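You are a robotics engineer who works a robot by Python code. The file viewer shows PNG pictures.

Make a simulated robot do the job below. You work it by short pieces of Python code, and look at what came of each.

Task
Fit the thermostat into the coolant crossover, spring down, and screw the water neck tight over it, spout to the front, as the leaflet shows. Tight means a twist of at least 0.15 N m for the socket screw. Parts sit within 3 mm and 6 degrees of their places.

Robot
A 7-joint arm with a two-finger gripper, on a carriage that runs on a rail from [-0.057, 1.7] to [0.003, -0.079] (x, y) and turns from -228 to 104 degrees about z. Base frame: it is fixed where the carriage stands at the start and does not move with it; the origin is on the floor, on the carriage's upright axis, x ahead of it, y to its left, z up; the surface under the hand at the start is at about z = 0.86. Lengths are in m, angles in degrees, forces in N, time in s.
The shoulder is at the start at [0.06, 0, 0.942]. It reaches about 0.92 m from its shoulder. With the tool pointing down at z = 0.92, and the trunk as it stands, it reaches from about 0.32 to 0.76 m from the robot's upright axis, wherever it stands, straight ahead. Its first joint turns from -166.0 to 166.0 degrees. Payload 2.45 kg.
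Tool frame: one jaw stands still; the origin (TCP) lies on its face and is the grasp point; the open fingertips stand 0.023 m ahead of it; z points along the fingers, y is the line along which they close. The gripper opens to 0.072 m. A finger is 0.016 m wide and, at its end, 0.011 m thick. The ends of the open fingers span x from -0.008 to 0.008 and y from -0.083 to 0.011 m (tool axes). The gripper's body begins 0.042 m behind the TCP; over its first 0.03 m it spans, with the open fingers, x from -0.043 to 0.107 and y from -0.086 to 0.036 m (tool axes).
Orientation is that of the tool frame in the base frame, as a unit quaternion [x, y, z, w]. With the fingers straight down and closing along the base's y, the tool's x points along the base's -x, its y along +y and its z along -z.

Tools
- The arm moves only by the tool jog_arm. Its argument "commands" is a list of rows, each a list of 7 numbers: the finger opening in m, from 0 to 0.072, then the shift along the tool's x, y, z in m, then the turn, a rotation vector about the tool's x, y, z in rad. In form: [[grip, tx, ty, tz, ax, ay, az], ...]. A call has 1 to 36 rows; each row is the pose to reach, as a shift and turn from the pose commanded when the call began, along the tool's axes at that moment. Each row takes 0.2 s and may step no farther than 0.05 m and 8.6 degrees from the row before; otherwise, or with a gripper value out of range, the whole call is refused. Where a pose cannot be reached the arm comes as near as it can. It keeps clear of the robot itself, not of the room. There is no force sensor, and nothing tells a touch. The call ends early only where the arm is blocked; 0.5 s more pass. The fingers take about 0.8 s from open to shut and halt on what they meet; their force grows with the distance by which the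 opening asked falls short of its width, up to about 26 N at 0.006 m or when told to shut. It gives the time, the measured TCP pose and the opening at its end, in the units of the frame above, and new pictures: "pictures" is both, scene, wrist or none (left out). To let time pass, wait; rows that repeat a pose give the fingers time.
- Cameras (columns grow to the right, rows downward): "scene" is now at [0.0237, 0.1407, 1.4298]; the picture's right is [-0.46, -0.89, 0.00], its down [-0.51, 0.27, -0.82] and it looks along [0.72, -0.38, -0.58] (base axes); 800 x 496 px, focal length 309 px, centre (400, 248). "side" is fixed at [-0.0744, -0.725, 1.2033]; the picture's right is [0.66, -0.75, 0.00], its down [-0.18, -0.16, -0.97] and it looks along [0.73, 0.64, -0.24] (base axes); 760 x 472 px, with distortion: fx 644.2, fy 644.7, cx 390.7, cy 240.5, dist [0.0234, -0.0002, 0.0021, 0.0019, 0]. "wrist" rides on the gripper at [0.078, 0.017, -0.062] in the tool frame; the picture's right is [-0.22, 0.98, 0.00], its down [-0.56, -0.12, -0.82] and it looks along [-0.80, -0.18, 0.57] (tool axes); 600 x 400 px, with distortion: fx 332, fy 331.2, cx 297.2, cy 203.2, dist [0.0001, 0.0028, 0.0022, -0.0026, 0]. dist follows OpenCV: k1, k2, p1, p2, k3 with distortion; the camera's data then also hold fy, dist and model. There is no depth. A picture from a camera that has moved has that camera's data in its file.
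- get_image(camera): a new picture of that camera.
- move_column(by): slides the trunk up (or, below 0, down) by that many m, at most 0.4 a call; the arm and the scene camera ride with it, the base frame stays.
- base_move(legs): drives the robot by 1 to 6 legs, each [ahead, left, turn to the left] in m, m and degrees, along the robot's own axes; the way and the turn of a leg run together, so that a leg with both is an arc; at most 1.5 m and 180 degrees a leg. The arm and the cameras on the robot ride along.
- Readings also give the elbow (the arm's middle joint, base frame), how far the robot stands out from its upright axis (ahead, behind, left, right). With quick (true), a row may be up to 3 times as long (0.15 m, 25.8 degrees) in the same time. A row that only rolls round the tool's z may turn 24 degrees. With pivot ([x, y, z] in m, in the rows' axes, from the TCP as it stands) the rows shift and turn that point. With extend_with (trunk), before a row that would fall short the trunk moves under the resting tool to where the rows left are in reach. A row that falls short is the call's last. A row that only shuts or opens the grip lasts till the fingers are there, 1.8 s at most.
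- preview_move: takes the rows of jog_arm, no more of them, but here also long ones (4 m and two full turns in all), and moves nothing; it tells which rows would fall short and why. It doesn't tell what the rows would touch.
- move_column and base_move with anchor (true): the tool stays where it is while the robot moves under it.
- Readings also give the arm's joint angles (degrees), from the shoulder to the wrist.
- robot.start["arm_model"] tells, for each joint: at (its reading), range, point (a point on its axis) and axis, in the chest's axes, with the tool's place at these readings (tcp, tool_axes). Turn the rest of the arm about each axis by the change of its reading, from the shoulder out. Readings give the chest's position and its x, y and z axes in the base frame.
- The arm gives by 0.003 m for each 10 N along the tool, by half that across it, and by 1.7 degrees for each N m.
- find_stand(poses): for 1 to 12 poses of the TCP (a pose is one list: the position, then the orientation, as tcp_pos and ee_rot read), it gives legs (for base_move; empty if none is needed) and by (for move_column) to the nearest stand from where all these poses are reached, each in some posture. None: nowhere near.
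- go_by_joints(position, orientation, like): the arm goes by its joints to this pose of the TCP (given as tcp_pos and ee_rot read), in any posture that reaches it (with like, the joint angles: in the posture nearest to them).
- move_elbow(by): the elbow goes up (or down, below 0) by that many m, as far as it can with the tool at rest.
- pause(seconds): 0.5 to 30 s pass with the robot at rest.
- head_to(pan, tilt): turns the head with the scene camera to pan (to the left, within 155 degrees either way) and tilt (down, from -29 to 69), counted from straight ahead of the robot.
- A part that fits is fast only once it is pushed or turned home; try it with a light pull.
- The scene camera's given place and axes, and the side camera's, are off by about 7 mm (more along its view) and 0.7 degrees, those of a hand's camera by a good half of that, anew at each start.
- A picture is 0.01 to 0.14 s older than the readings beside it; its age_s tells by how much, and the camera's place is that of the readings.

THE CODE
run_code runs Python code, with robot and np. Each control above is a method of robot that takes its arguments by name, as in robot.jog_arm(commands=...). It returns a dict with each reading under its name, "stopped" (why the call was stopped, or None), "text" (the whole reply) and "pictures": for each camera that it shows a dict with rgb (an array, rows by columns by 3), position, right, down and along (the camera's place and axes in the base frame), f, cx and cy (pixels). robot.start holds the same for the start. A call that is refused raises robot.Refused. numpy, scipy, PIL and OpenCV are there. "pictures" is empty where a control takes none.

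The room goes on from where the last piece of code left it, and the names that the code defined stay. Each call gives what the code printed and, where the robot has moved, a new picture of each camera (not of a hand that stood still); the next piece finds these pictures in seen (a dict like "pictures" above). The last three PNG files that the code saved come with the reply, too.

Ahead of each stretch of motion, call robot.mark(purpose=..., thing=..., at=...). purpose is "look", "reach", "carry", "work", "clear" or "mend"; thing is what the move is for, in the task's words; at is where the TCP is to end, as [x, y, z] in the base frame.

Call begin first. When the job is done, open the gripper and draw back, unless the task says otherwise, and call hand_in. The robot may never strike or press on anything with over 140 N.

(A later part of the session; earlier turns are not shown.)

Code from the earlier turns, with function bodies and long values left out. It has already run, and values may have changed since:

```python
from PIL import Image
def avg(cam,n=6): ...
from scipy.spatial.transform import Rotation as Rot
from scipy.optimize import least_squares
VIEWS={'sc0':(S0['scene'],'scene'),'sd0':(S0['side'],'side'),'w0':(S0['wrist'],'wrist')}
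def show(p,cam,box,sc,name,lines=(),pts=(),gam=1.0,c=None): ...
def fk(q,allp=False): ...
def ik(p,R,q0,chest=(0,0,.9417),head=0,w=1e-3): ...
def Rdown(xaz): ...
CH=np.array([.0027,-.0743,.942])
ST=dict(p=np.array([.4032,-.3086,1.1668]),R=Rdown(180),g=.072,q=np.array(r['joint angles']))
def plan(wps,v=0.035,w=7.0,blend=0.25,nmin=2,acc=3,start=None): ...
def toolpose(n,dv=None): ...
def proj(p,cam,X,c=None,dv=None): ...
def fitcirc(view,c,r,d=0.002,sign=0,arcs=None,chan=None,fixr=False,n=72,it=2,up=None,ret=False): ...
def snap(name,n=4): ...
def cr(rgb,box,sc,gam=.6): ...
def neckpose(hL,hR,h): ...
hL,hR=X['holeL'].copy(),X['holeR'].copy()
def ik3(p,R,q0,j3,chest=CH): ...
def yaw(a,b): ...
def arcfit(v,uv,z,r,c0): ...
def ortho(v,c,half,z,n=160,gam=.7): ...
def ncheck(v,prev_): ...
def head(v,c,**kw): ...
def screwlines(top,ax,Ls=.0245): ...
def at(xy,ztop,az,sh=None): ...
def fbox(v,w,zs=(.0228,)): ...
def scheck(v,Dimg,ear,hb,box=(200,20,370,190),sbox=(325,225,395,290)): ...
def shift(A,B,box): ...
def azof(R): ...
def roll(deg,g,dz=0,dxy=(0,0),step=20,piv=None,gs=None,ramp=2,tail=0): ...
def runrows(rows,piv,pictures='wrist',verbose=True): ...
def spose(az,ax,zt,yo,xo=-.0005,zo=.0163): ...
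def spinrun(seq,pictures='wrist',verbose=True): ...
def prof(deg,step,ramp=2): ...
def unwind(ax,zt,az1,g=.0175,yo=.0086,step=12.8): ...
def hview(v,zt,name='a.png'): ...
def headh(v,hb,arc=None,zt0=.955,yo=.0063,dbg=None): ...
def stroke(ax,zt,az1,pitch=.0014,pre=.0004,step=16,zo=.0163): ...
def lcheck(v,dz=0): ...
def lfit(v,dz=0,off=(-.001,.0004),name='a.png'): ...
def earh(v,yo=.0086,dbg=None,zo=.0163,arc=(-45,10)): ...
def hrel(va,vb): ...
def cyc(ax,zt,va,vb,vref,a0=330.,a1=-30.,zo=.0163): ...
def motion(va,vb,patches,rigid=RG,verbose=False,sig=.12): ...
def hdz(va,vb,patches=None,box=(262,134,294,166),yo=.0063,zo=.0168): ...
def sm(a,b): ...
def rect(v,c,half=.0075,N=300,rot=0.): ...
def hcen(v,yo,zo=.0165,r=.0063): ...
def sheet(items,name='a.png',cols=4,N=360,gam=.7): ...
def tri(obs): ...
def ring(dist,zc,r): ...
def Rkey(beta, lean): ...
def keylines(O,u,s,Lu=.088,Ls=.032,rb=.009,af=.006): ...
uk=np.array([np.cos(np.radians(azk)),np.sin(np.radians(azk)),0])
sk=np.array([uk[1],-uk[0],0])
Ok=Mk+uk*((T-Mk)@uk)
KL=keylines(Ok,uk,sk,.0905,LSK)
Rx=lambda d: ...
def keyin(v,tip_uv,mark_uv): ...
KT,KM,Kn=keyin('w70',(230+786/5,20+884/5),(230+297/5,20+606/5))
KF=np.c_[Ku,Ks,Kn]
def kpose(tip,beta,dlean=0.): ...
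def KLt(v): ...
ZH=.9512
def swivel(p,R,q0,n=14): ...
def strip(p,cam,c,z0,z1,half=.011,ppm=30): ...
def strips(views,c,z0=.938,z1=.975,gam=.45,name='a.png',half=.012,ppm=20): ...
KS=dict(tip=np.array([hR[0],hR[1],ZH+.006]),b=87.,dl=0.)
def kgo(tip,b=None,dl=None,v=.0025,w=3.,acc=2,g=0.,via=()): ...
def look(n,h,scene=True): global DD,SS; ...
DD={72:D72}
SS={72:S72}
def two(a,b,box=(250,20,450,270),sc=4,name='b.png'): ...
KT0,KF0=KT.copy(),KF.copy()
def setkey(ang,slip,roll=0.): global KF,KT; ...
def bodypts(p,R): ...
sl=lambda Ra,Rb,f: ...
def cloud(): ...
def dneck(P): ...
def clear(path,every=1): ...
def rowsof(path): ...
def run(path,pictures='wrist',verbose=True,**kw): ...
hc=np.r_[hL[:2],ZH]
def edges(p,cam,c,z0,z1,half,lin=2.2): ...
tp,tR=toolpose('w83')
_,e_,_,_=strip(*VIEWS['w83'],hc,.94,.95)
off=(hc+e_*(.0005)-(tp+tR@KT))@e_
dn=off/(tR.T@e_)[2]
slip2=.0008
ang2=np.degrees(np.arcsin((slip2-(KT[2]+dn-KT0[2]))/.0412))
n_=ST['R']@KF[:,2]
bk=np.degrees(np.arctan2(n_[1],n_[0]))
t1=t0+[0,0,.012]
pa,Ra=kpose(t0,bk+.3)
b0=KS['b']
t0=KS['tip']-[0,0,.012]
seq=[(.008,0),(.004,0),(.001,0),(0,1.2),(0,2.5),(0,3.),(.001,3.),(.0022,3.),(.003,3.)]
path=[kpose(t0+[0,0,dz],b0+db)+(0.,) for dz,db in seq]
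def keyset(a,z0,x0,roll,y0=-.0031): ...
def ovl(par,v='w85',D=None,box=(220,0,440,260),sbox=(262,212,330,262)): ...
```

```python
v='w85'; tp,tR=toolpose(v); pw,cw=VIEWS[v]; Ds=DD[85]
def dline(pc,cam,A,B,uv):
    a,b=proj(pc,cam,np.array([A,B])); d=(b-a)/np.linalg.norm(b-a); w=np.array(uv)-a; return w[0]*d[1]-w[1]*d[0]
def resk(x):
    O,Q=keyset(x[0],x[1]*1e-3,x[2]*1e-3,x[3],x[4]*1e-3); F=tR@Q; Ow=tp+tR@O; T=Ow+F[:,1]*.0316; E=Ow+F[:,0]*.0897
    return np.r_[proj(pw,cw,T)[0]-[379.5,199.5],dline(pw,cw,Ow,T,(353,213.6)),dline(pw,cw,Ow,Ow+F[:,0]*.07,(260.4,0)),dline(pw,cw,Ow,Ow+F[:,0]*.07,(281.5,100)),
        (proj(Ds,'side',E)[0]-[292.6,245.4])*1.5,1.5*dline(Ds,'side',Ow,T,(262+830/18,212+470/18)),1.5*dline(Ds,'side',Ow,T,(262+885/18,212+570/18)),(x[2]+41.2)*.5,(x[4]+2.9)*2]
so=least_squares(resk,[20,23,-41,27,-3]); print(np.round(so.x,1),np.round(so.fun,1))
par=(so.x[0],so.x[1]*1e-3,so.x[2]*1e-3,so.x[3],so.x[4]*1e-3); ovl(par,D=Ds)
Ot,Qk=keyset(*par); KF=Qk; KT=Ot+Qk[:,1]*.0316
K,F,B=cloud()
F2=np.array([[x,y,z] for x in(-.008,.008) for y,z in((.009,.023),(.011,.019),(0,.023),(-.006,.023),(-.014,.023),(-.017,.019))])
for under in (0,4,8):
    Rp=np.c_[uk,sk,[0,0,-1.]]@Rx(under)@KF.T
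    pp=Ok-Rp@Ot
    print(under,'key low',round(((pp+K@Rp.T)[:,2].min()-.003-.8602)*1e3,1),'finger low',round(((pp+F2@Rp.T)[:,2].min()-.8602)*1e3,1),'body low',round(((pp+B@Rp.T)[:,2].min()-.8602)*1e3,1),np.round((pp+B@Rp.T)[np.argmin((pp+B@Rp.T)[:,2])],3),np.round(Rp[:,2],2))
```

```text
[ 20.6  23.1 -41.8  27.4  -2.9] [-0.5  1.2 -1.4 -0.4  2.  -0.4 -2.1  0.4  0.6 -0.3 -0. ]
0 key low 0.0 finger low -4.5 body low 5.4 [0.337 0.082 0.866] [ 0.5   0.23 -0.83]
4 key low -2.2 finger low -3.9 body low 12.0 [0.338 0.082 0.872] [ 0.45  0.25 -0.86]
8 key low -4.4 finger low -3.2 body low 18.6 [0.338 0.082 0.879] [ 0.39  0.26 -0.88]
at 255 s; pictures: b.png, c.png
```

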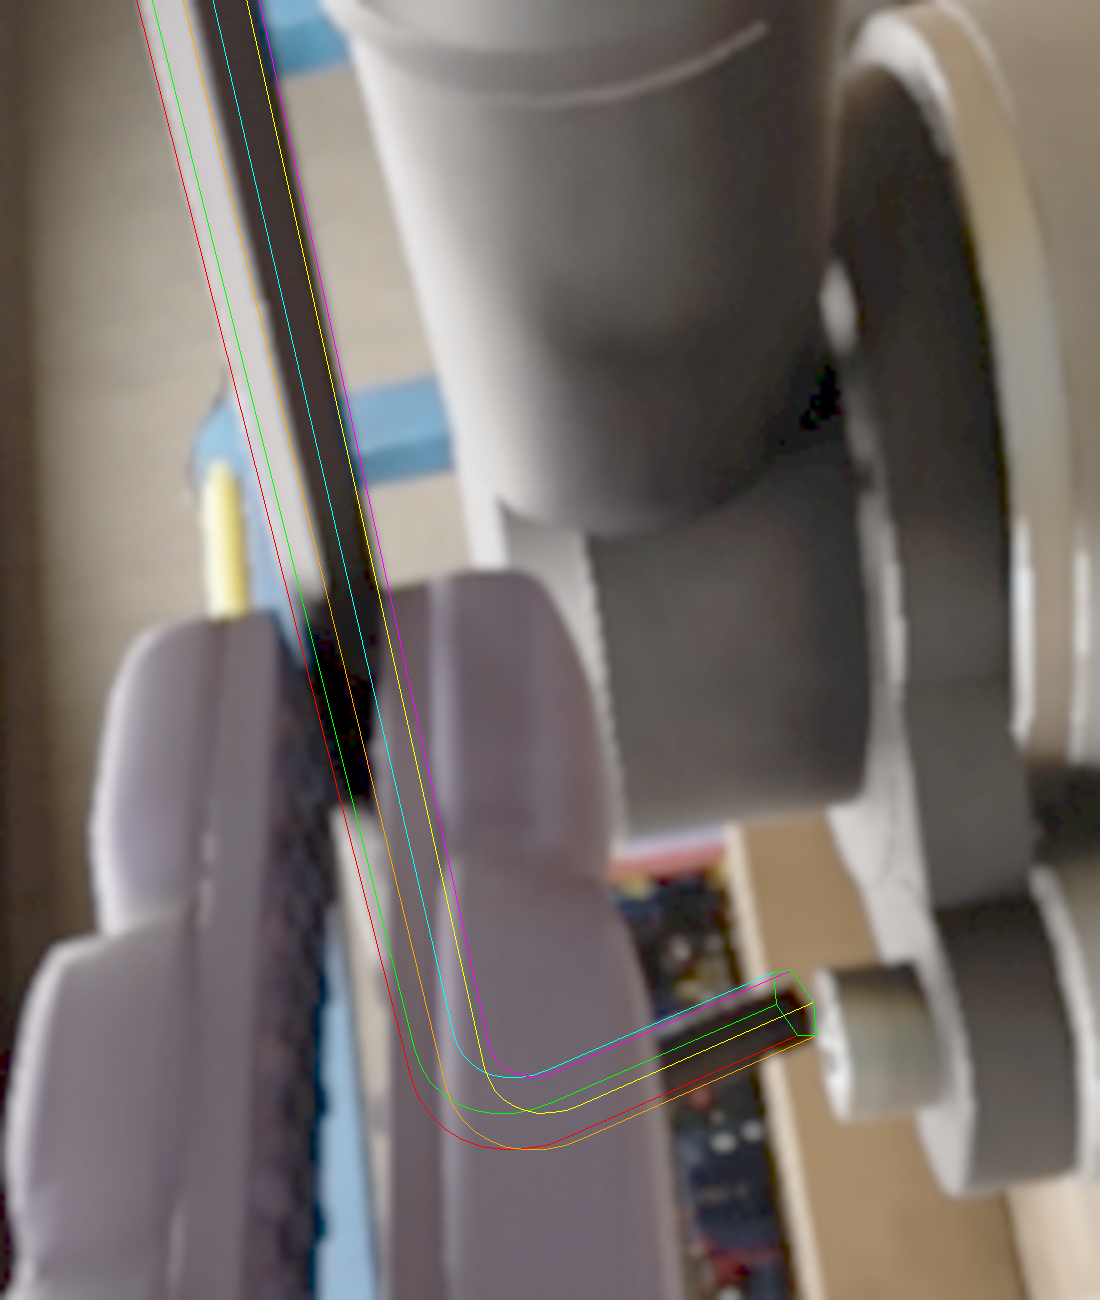

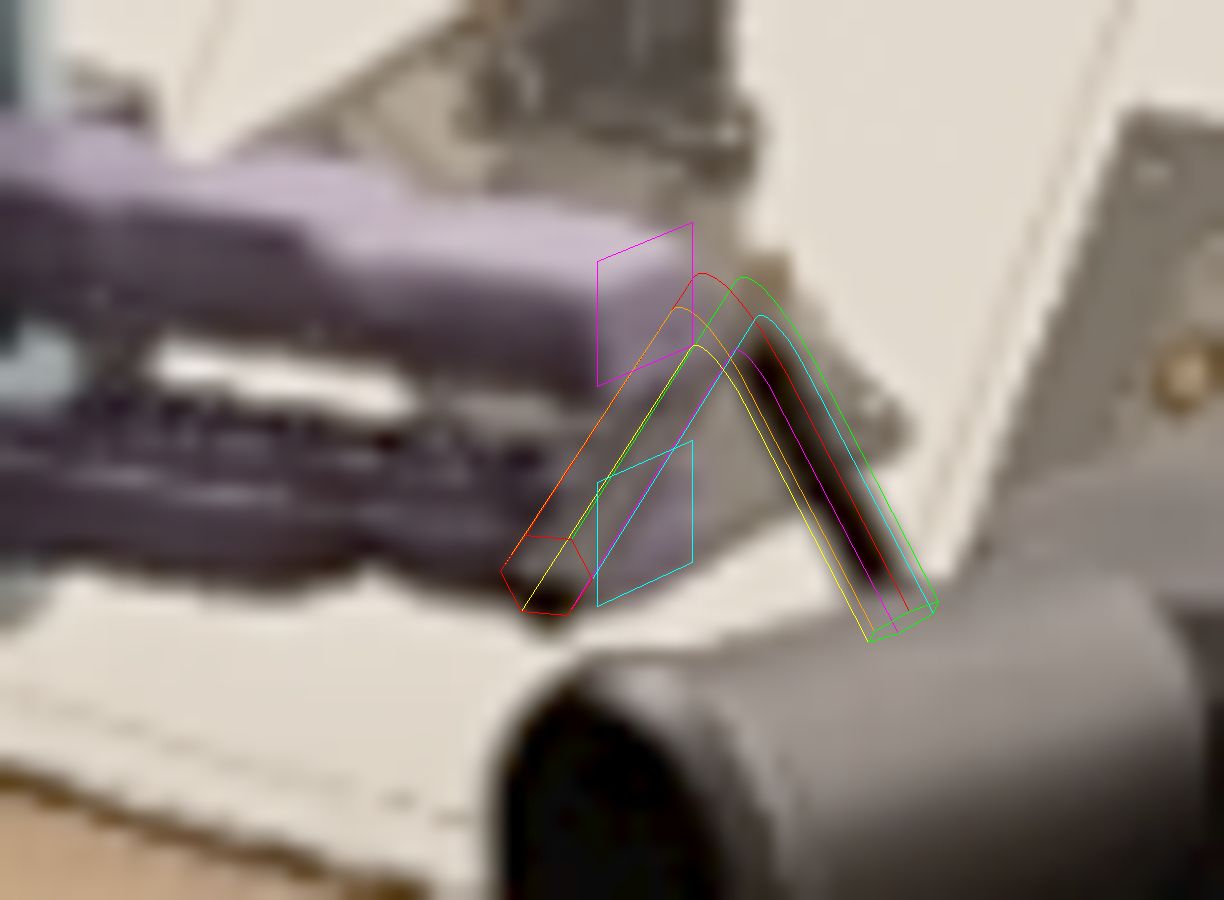

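```python
Rp=np.c_[uk,sk,[0,0,-1.]]@Rx(6)@KF.T
pp=Ok+[0,0,.0036]-Rp@Ot
R0=ST['R']; print('turn',np.degrees(Rot.from_matrix(R0.T@Rp).magnitude()))
Rm=Rdown(135)@Rx(25)
print(np.degrees(Rot.from_matrix(R0.T@Rm).magnitude()),np.degrees(Rot.from_matrix(Rm.T@Rp).magnitude()))
wps=[(ST['p']+[-.002,.003,.02],R0,0.,.007),(np.array([.47,.06,1.0]),sl(R0,Rp,.45),0.),(pp+[0,0,.04],Rp,0.),(pp+[0,0,.012],Rp,0.,.012)]
path=plan(wps,v=.022,w=6.,blend=.6,acc=3)
print(len(path)); print(clear(path).T)
q=ST['q'].copy()
for i,(p,R,g) in enumerate(path):
    q,e=ik(p,R,q,chest=CH,w=1e-2)
    if i%4==0 or i==len(path)-1: print(i,np.round(q),round(e,2),'key low',round((p+K@R.T)[:,2].min(),3),'body low',round((p+B@R.T)[:,2].min(),3),'maxx',round((p+B@R.T)[:,0].max(),2),'wrist',np.round(fk(q,True)[2][5]+CH,2))
print(robot.preview_move(commands=rowsof(path+[(pp,Rp,0.)]))['text'])
```

```text
turn 159.38266720769266
87.8723735823638 76.97559191362988
34
[[  6  11  16  19  21  23  28  34  42  51  56  61  65  70  74  77  80  82  85  88  91  94  98 101 105 110 114 118 123 127 129 131 131 131]
 [ 19  21  26  30  35  40  46  52  58  65  70  75  79  83  88  92  96 100 105 110 116 122 129 136 142 147 149 150 151 152 153 154 155 155]
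 [ 42  44  48  53  59  66  74  81  88  94 101 106 111 115 119 120 120 119 116 113 110 106 103  99  96  93  91  89  88  88  88  88  89  89]]
0 [ -31.   33.    0.  119. -117.  115.   25.] 0.0 key low 0.957 body low 0.94 maxx 0.52 wrist [0.44 0.15 0.99]
4 [ -31.   31.    2.  116. -112.  116.   24.] 0.0 key low 0.976 body low 0.951 maxx 0.52 wrist [0.44 0.17 1.02]
8 [-27.  30.   8. 108. -98. 117.  33.] 0.0 key low 0.977 body low 0.943 maxx 0.53 wrist [0.47 0.19 1.06]
12 [-22.  28.  14. 103. -82. 112.  48.] 0.0 key low 0.96 body low 0.95 maxx 0.53 wrist [0.48 0.19 1.11]
16 [-16.  24.  19. 102. -65. 100.  67.] 0.0 key low 0.945 body low 0.966 maxx 0.53 wrist [0.48 0.17 1.14]
20 [-11.  20.  22. 108. -47.  78.  88.] 0.0 key low 0.925 body low 0.979 maxx 0.51 wrist [0.46 0.14 1.15]
24 [ -6.  15.  23. 118. -31.  51. 107.] 0.0 key low 0.912 body low 0.979 maxx 0.49 wrist [0.43 0.1  1.14]
28 [ -5.  12.  22. 129. -17.  20. 126.] 0.0 key low 0.906 body low 0.939 maxx 0.47 wrist [0.38 0.07 1.1 ]
32 [-15.  15.  12. 136. -12.   1. 138.] 0.0 key low 0.879 body low 0.895 maxx 0.47 wrist [0.36 0.07 1.06]
33 [-16.  15.  11. 136. -12.  -1. 138.] 0.0 key low 0.875 body low 0.891 maxx 0.47 wrist [0.36 0.07 1.06]
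every row is in reach
at 255 s; pictures: scene, wrist, side
```

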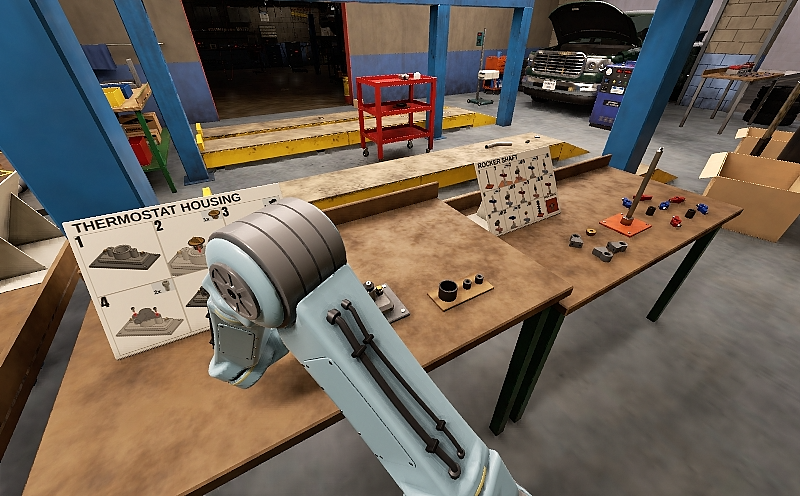

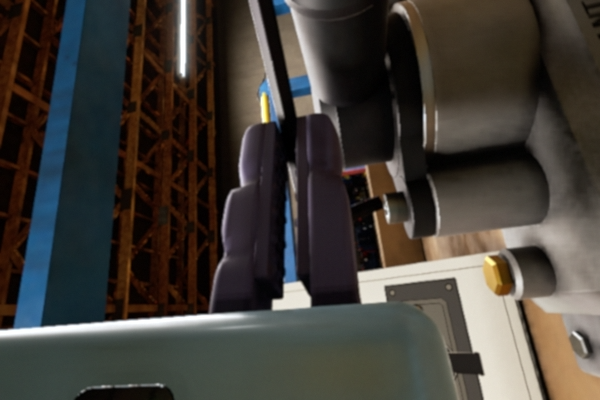

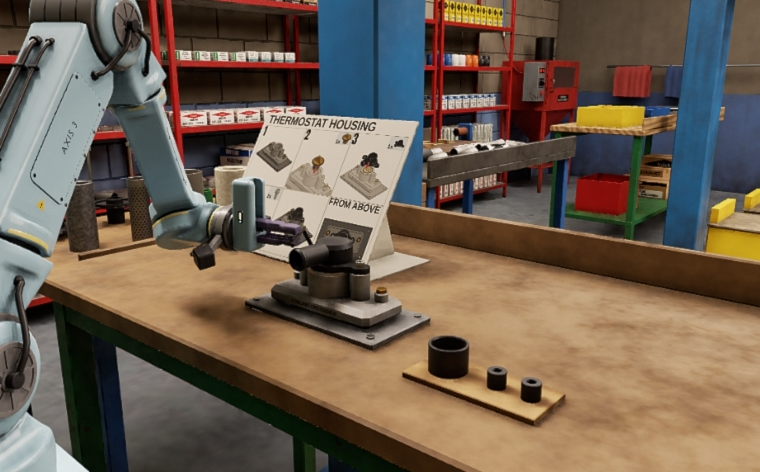

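```python
robot.mark(purpose='carry',thing='hex key',at=[float(v) for v in pp])
r=run(path); print(r['elbow'])
snap('w86',8); DD[86]=avg('side',8)
ovl(par,'w86',DD[86],sbox=(170,250,250,316))
```

```text
t 262.3 rows 34 cmd [0.4378 0.113  0.9   ] err mm [ 0.4 -2.7  0.7] deg [0.24 0.01 0.12] w 0.0065 q [-14.   15.1  12.4 136.5 -13.9  -0.6 139.8]
[0.1978, -0.0331, 1.3238]
w86 est dev [ 0.2 -1.7  0.5] [0.19 0.02 0.13]
at 262 s; pictures: scene, wrist, side, b.png, c.png
```

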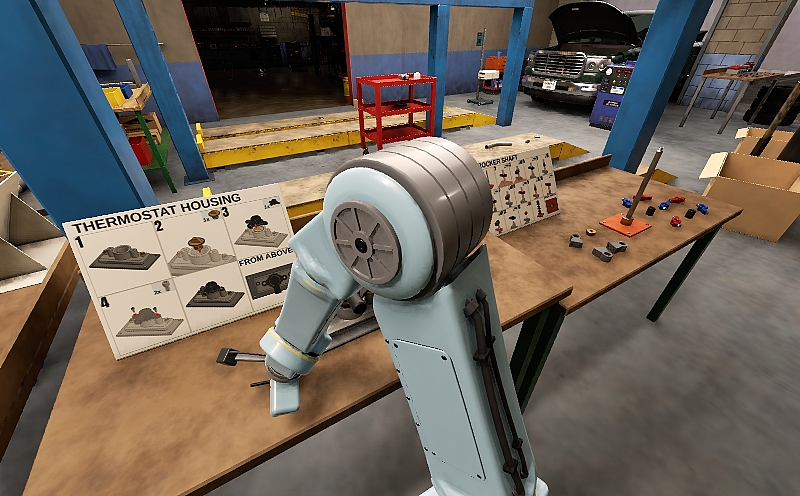

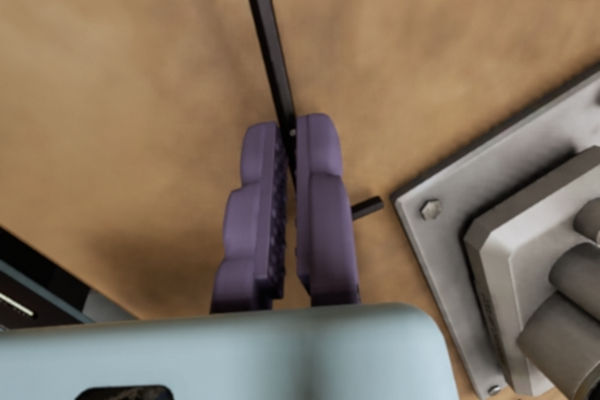

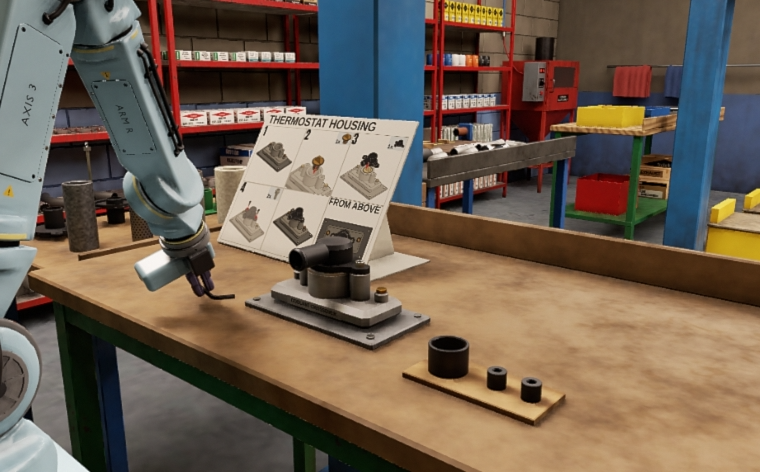

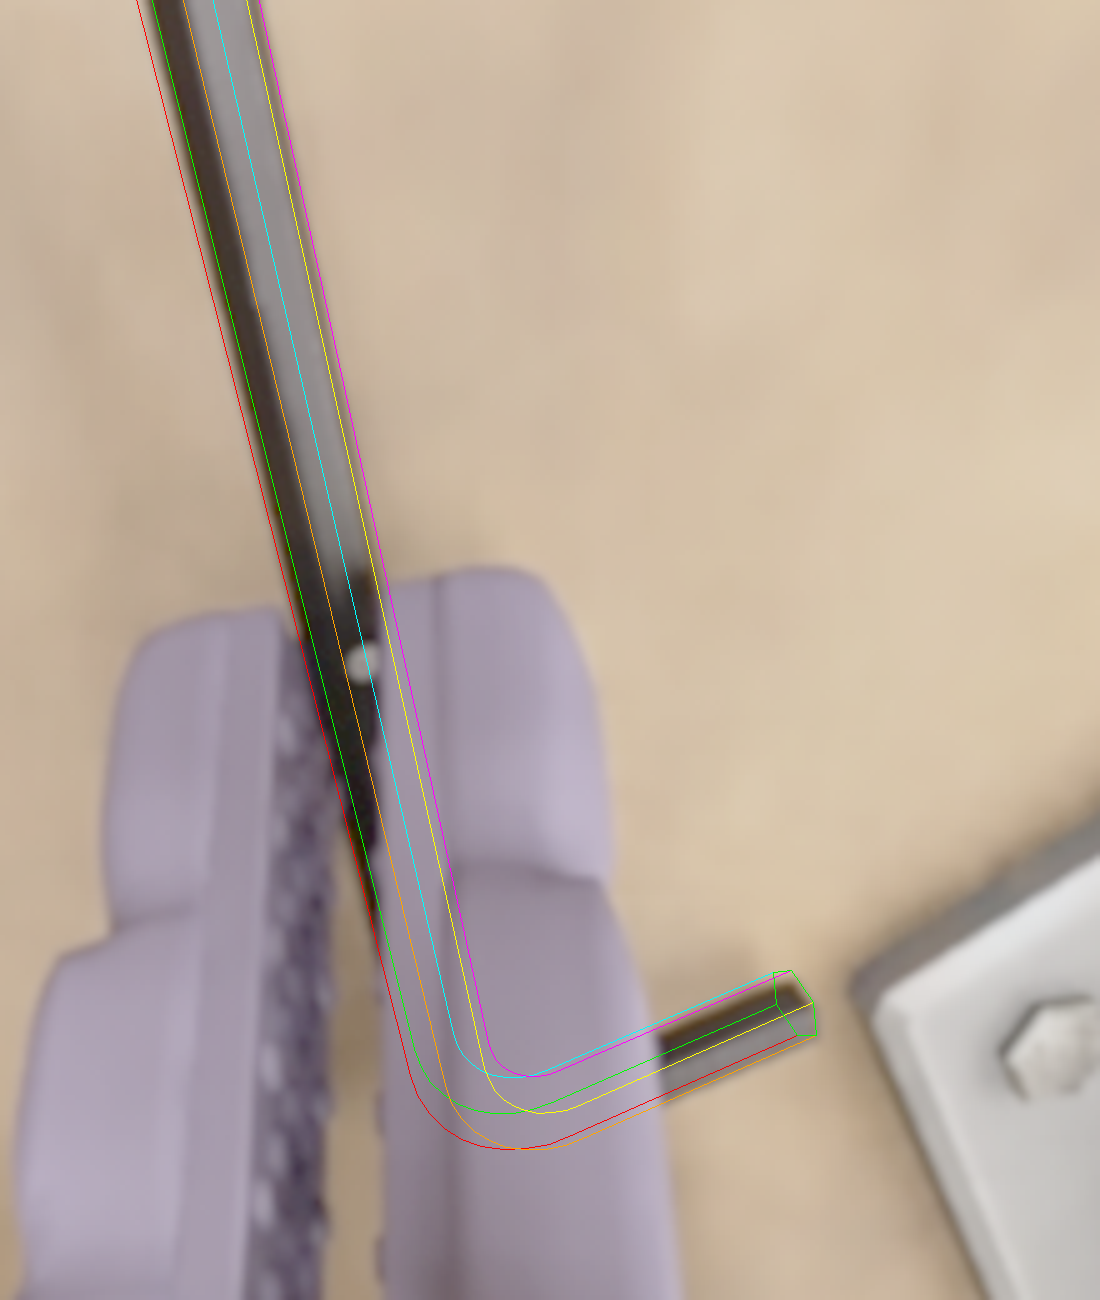

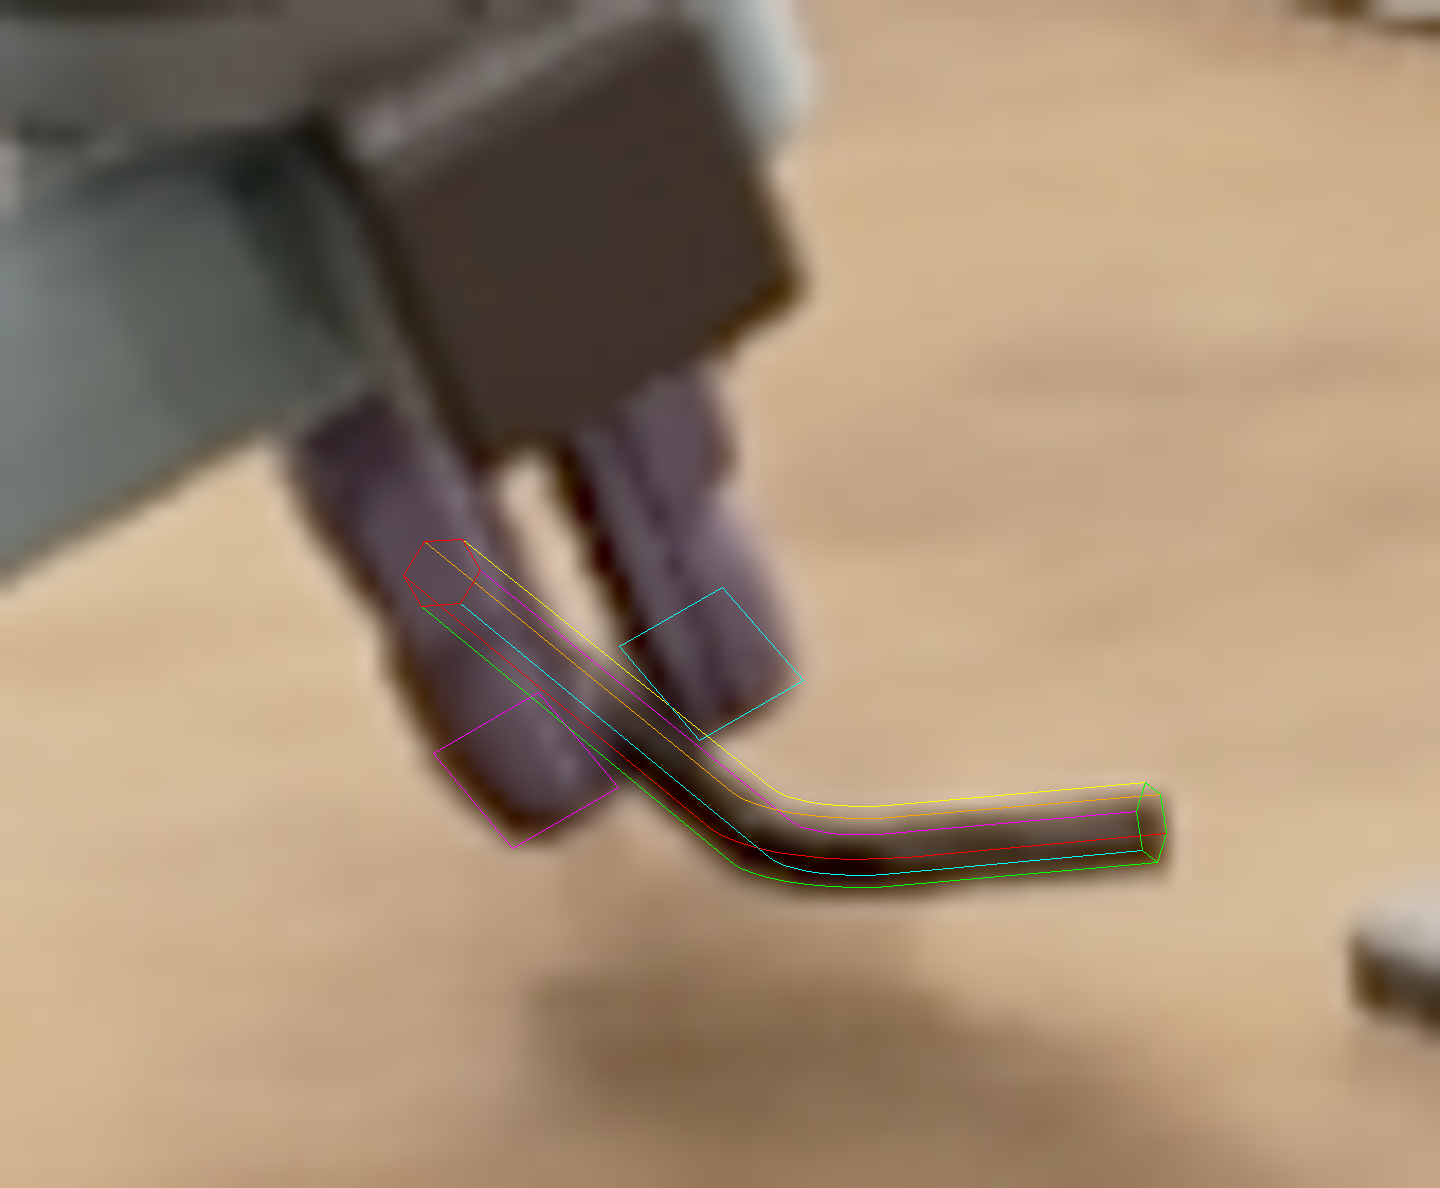

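```python
pd=pp+[0,.001,0]
path=plan([(pd,Rp,0.)],v=.004,acc=2)+[(pd,Rp,0.),(pd+Rp[:,1]*.001,Rp,.009),(pd+Rp[:,1]*.004+[0,0,.001],Rp,.013)]
robot.mark(purpose='carry',thing='hex key',at=[float(v) for v in pd])
r=run(path)
snap('w87',6); DD[87]=avg('side',8)
show(*VIEWS['w87'],(200,0,440,260),4,'b.png',KL,gam=.5)
show(DD[87],'side',(170,250,250,316),14,'c.png',KL,gam=.6)
```

```text
t 264.3 rows 8 cmd [0.4414 0.1131 0.8905] err mm [-0.5 -2.2 -0.2] deg [0.24 0.01 0.12] w 0.0127 q [-15.8  16.6  10.3 136.5 -13.   -2.5 139.7]
w87 est dev [-0.3 -1.6  0.9] [0.27 0.03 0.14]
at 264 s; pictures: scene, wrist, side, b.png, c.png
```

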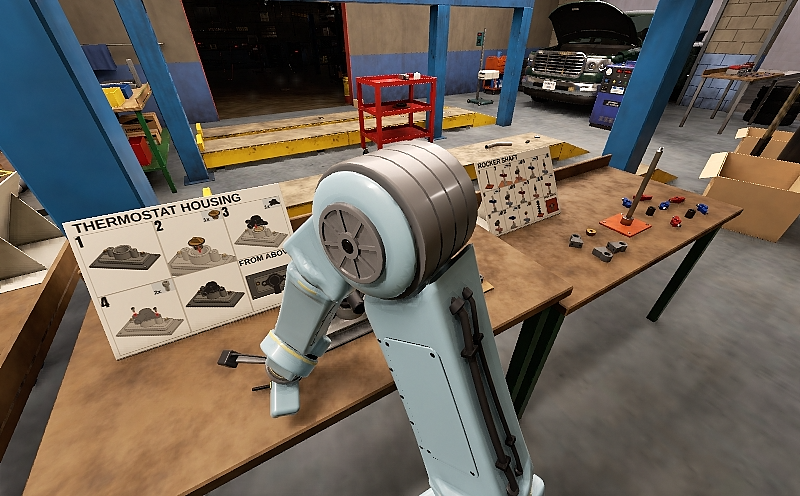

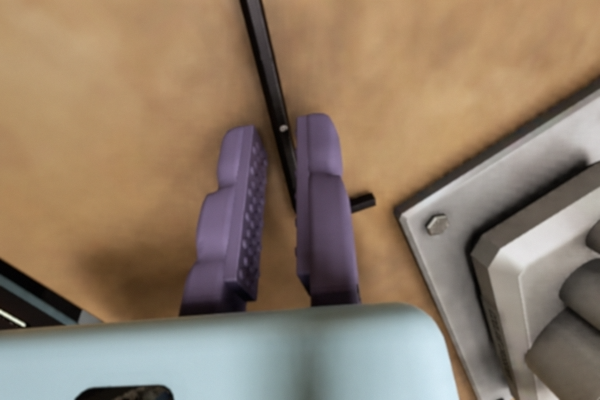

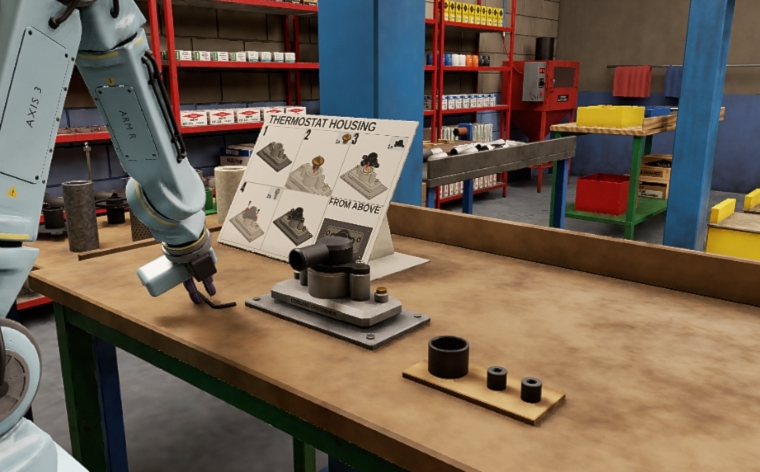

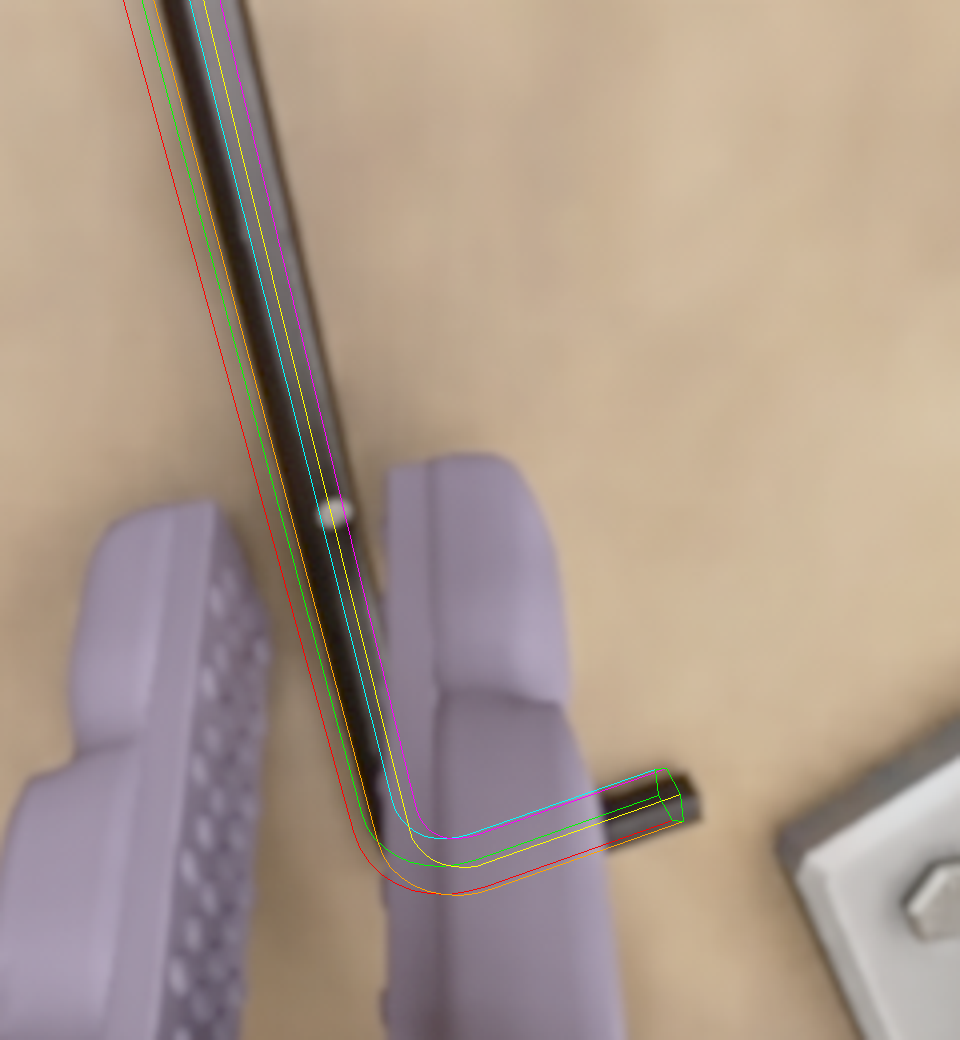

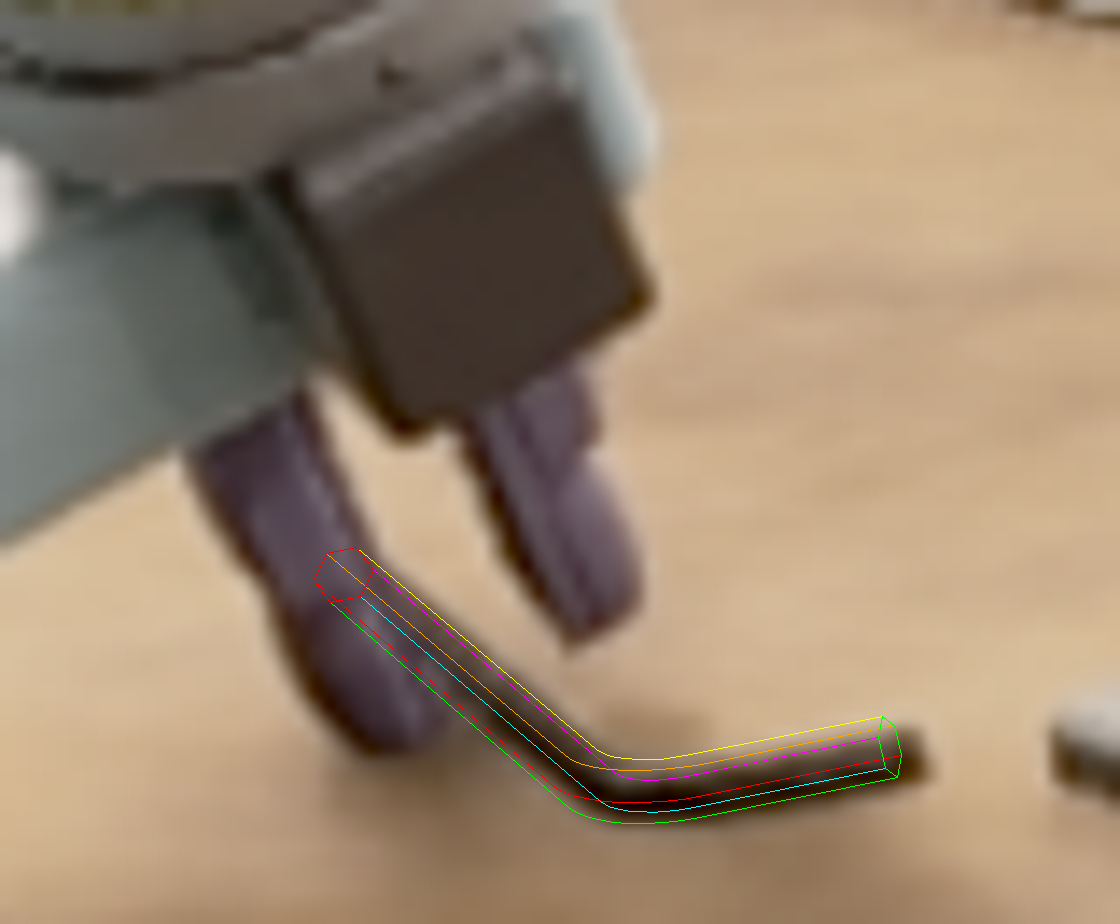

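```python
pf=np.array([.48,.05,1.045]); Rf=Rdown(112)
wps=[(ST['p']-Rp[:,2]*.025+[0,0,.008],Rp,.018,.012),(pf,Rf,.05)]
path=plan(wps,v=.025,w=6.,blend=.5,acc=3); print(len(path),clear(path).T[1:].min(1), robot.preview_move(commands=rowsof(path))['text'])
robot.mark(purpose='clear',thing='hex key',at=[float(v) for v in pf])
r=run(path)
snap('w88',12); DD[88]=avg('side',10); SS[88]=avg('scene',8)
Image.fromarray(VIEWS['w88'][0]['rgb']).resize((1200,800),Image.BICUBIC).save('b.png')
cr(DD[88]['rgb'],(185,215,440,355),5,gam=.6).save('c.png')
cL=fitcirc('w88',np.r_[hL[:2],ZH],.0063,d=.002,sign=-1,fixr=True); cL=fitcirc('w88',cL[0],.0063,d=.001,sign=-1,fixr=True); print(cL)
sheet([('w57',hcen('w57',.0063,.0175)),('w88',cL[0])],cols=2,N=500)
```

```text
12 [110  82] every row is in reach
t 267.4 rows 12 cmd [0.48  0.05  1.045] err mm [-1.1 -1.3 -1.9] deg [0.03 0.25 0.17] w 0.0527 q [ 19.   16.4  44.1 102.7 -34.4  78.   74.9]
w88 est dev [-0.  -0.8 -1.3] [0.02 0.22 0.14]
(array([ 0.5412, -0.0184,  0.9512]), np.float64(0.0063011528544512745), np.float64(0.18), 67)
at 267 s; pictures: scene, wrist, side, b.png, c.png, a.png
```

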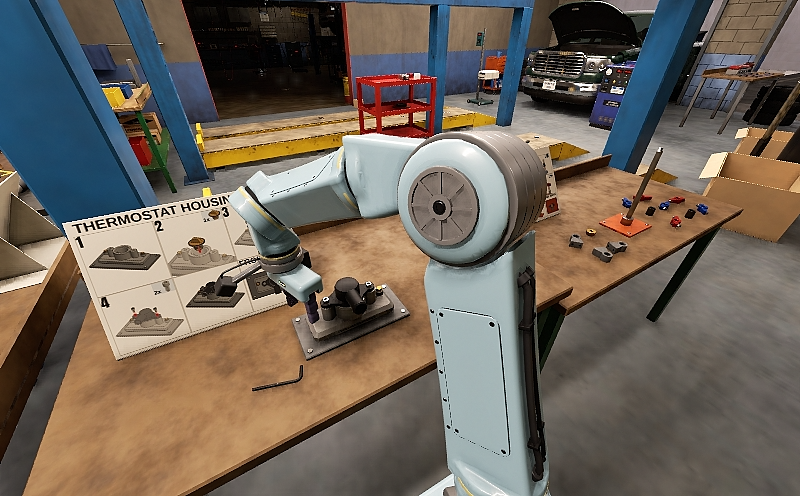

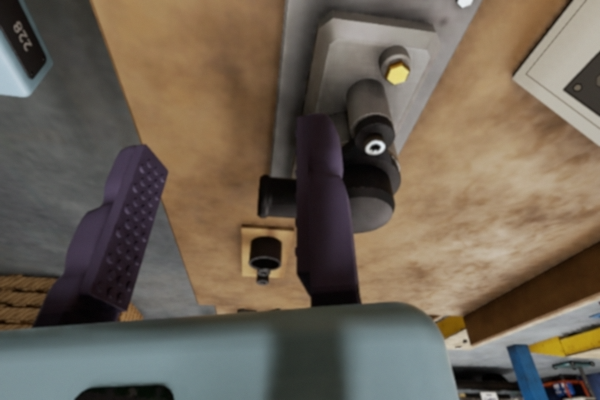

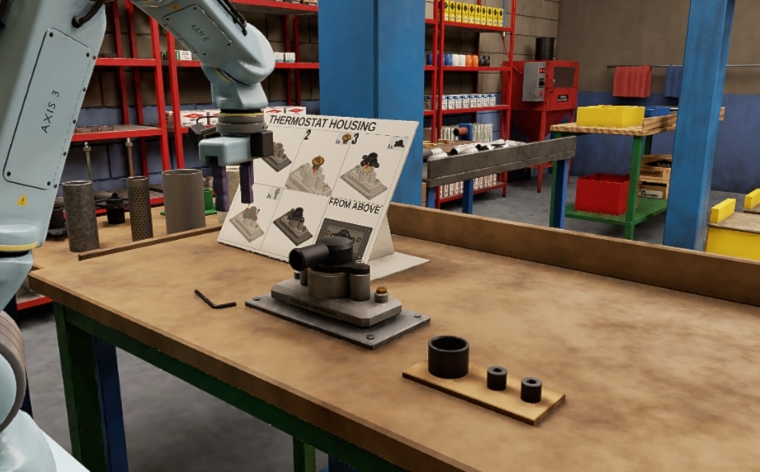

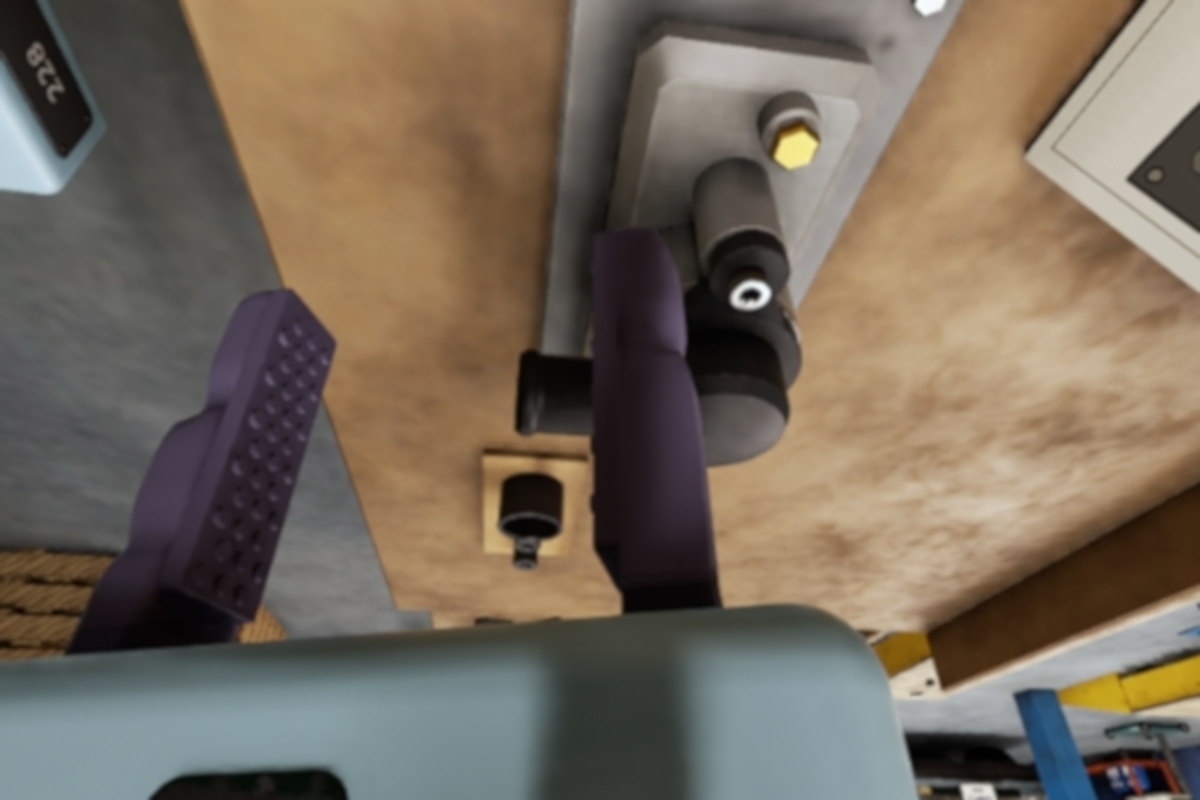

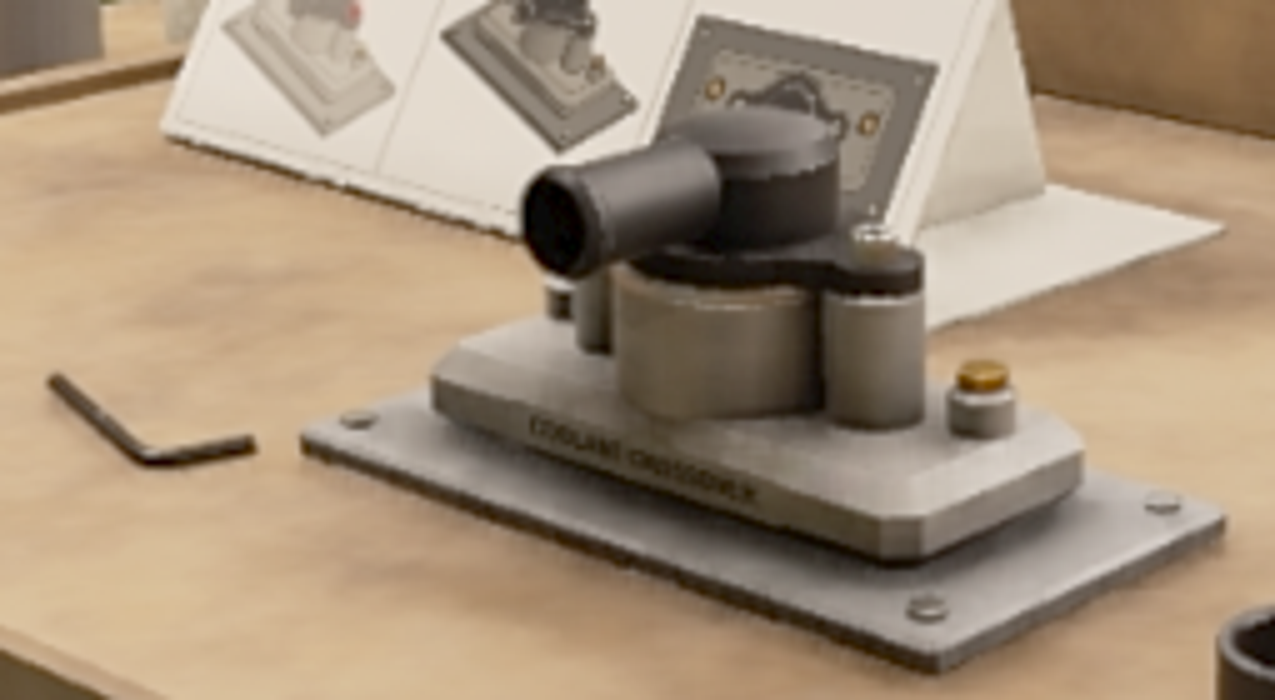

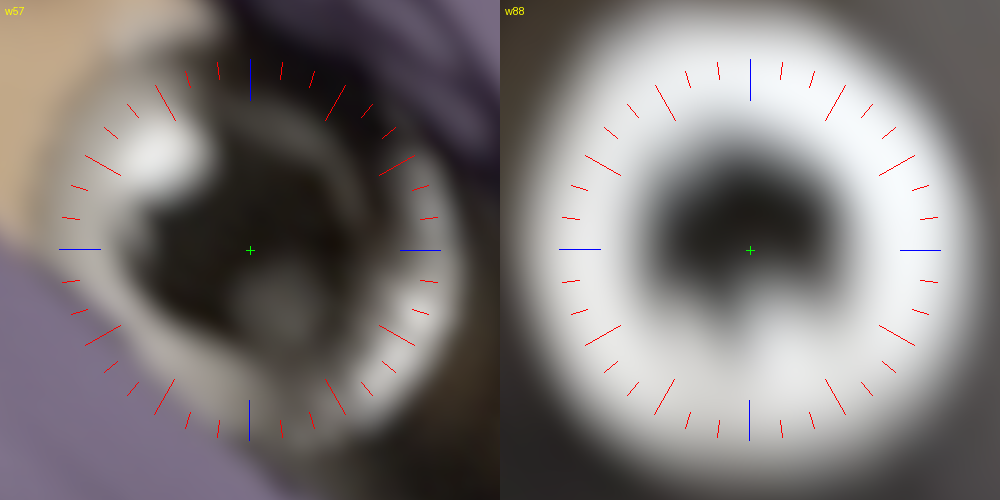

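Request:
hand_in()

```text
Handed in.
```

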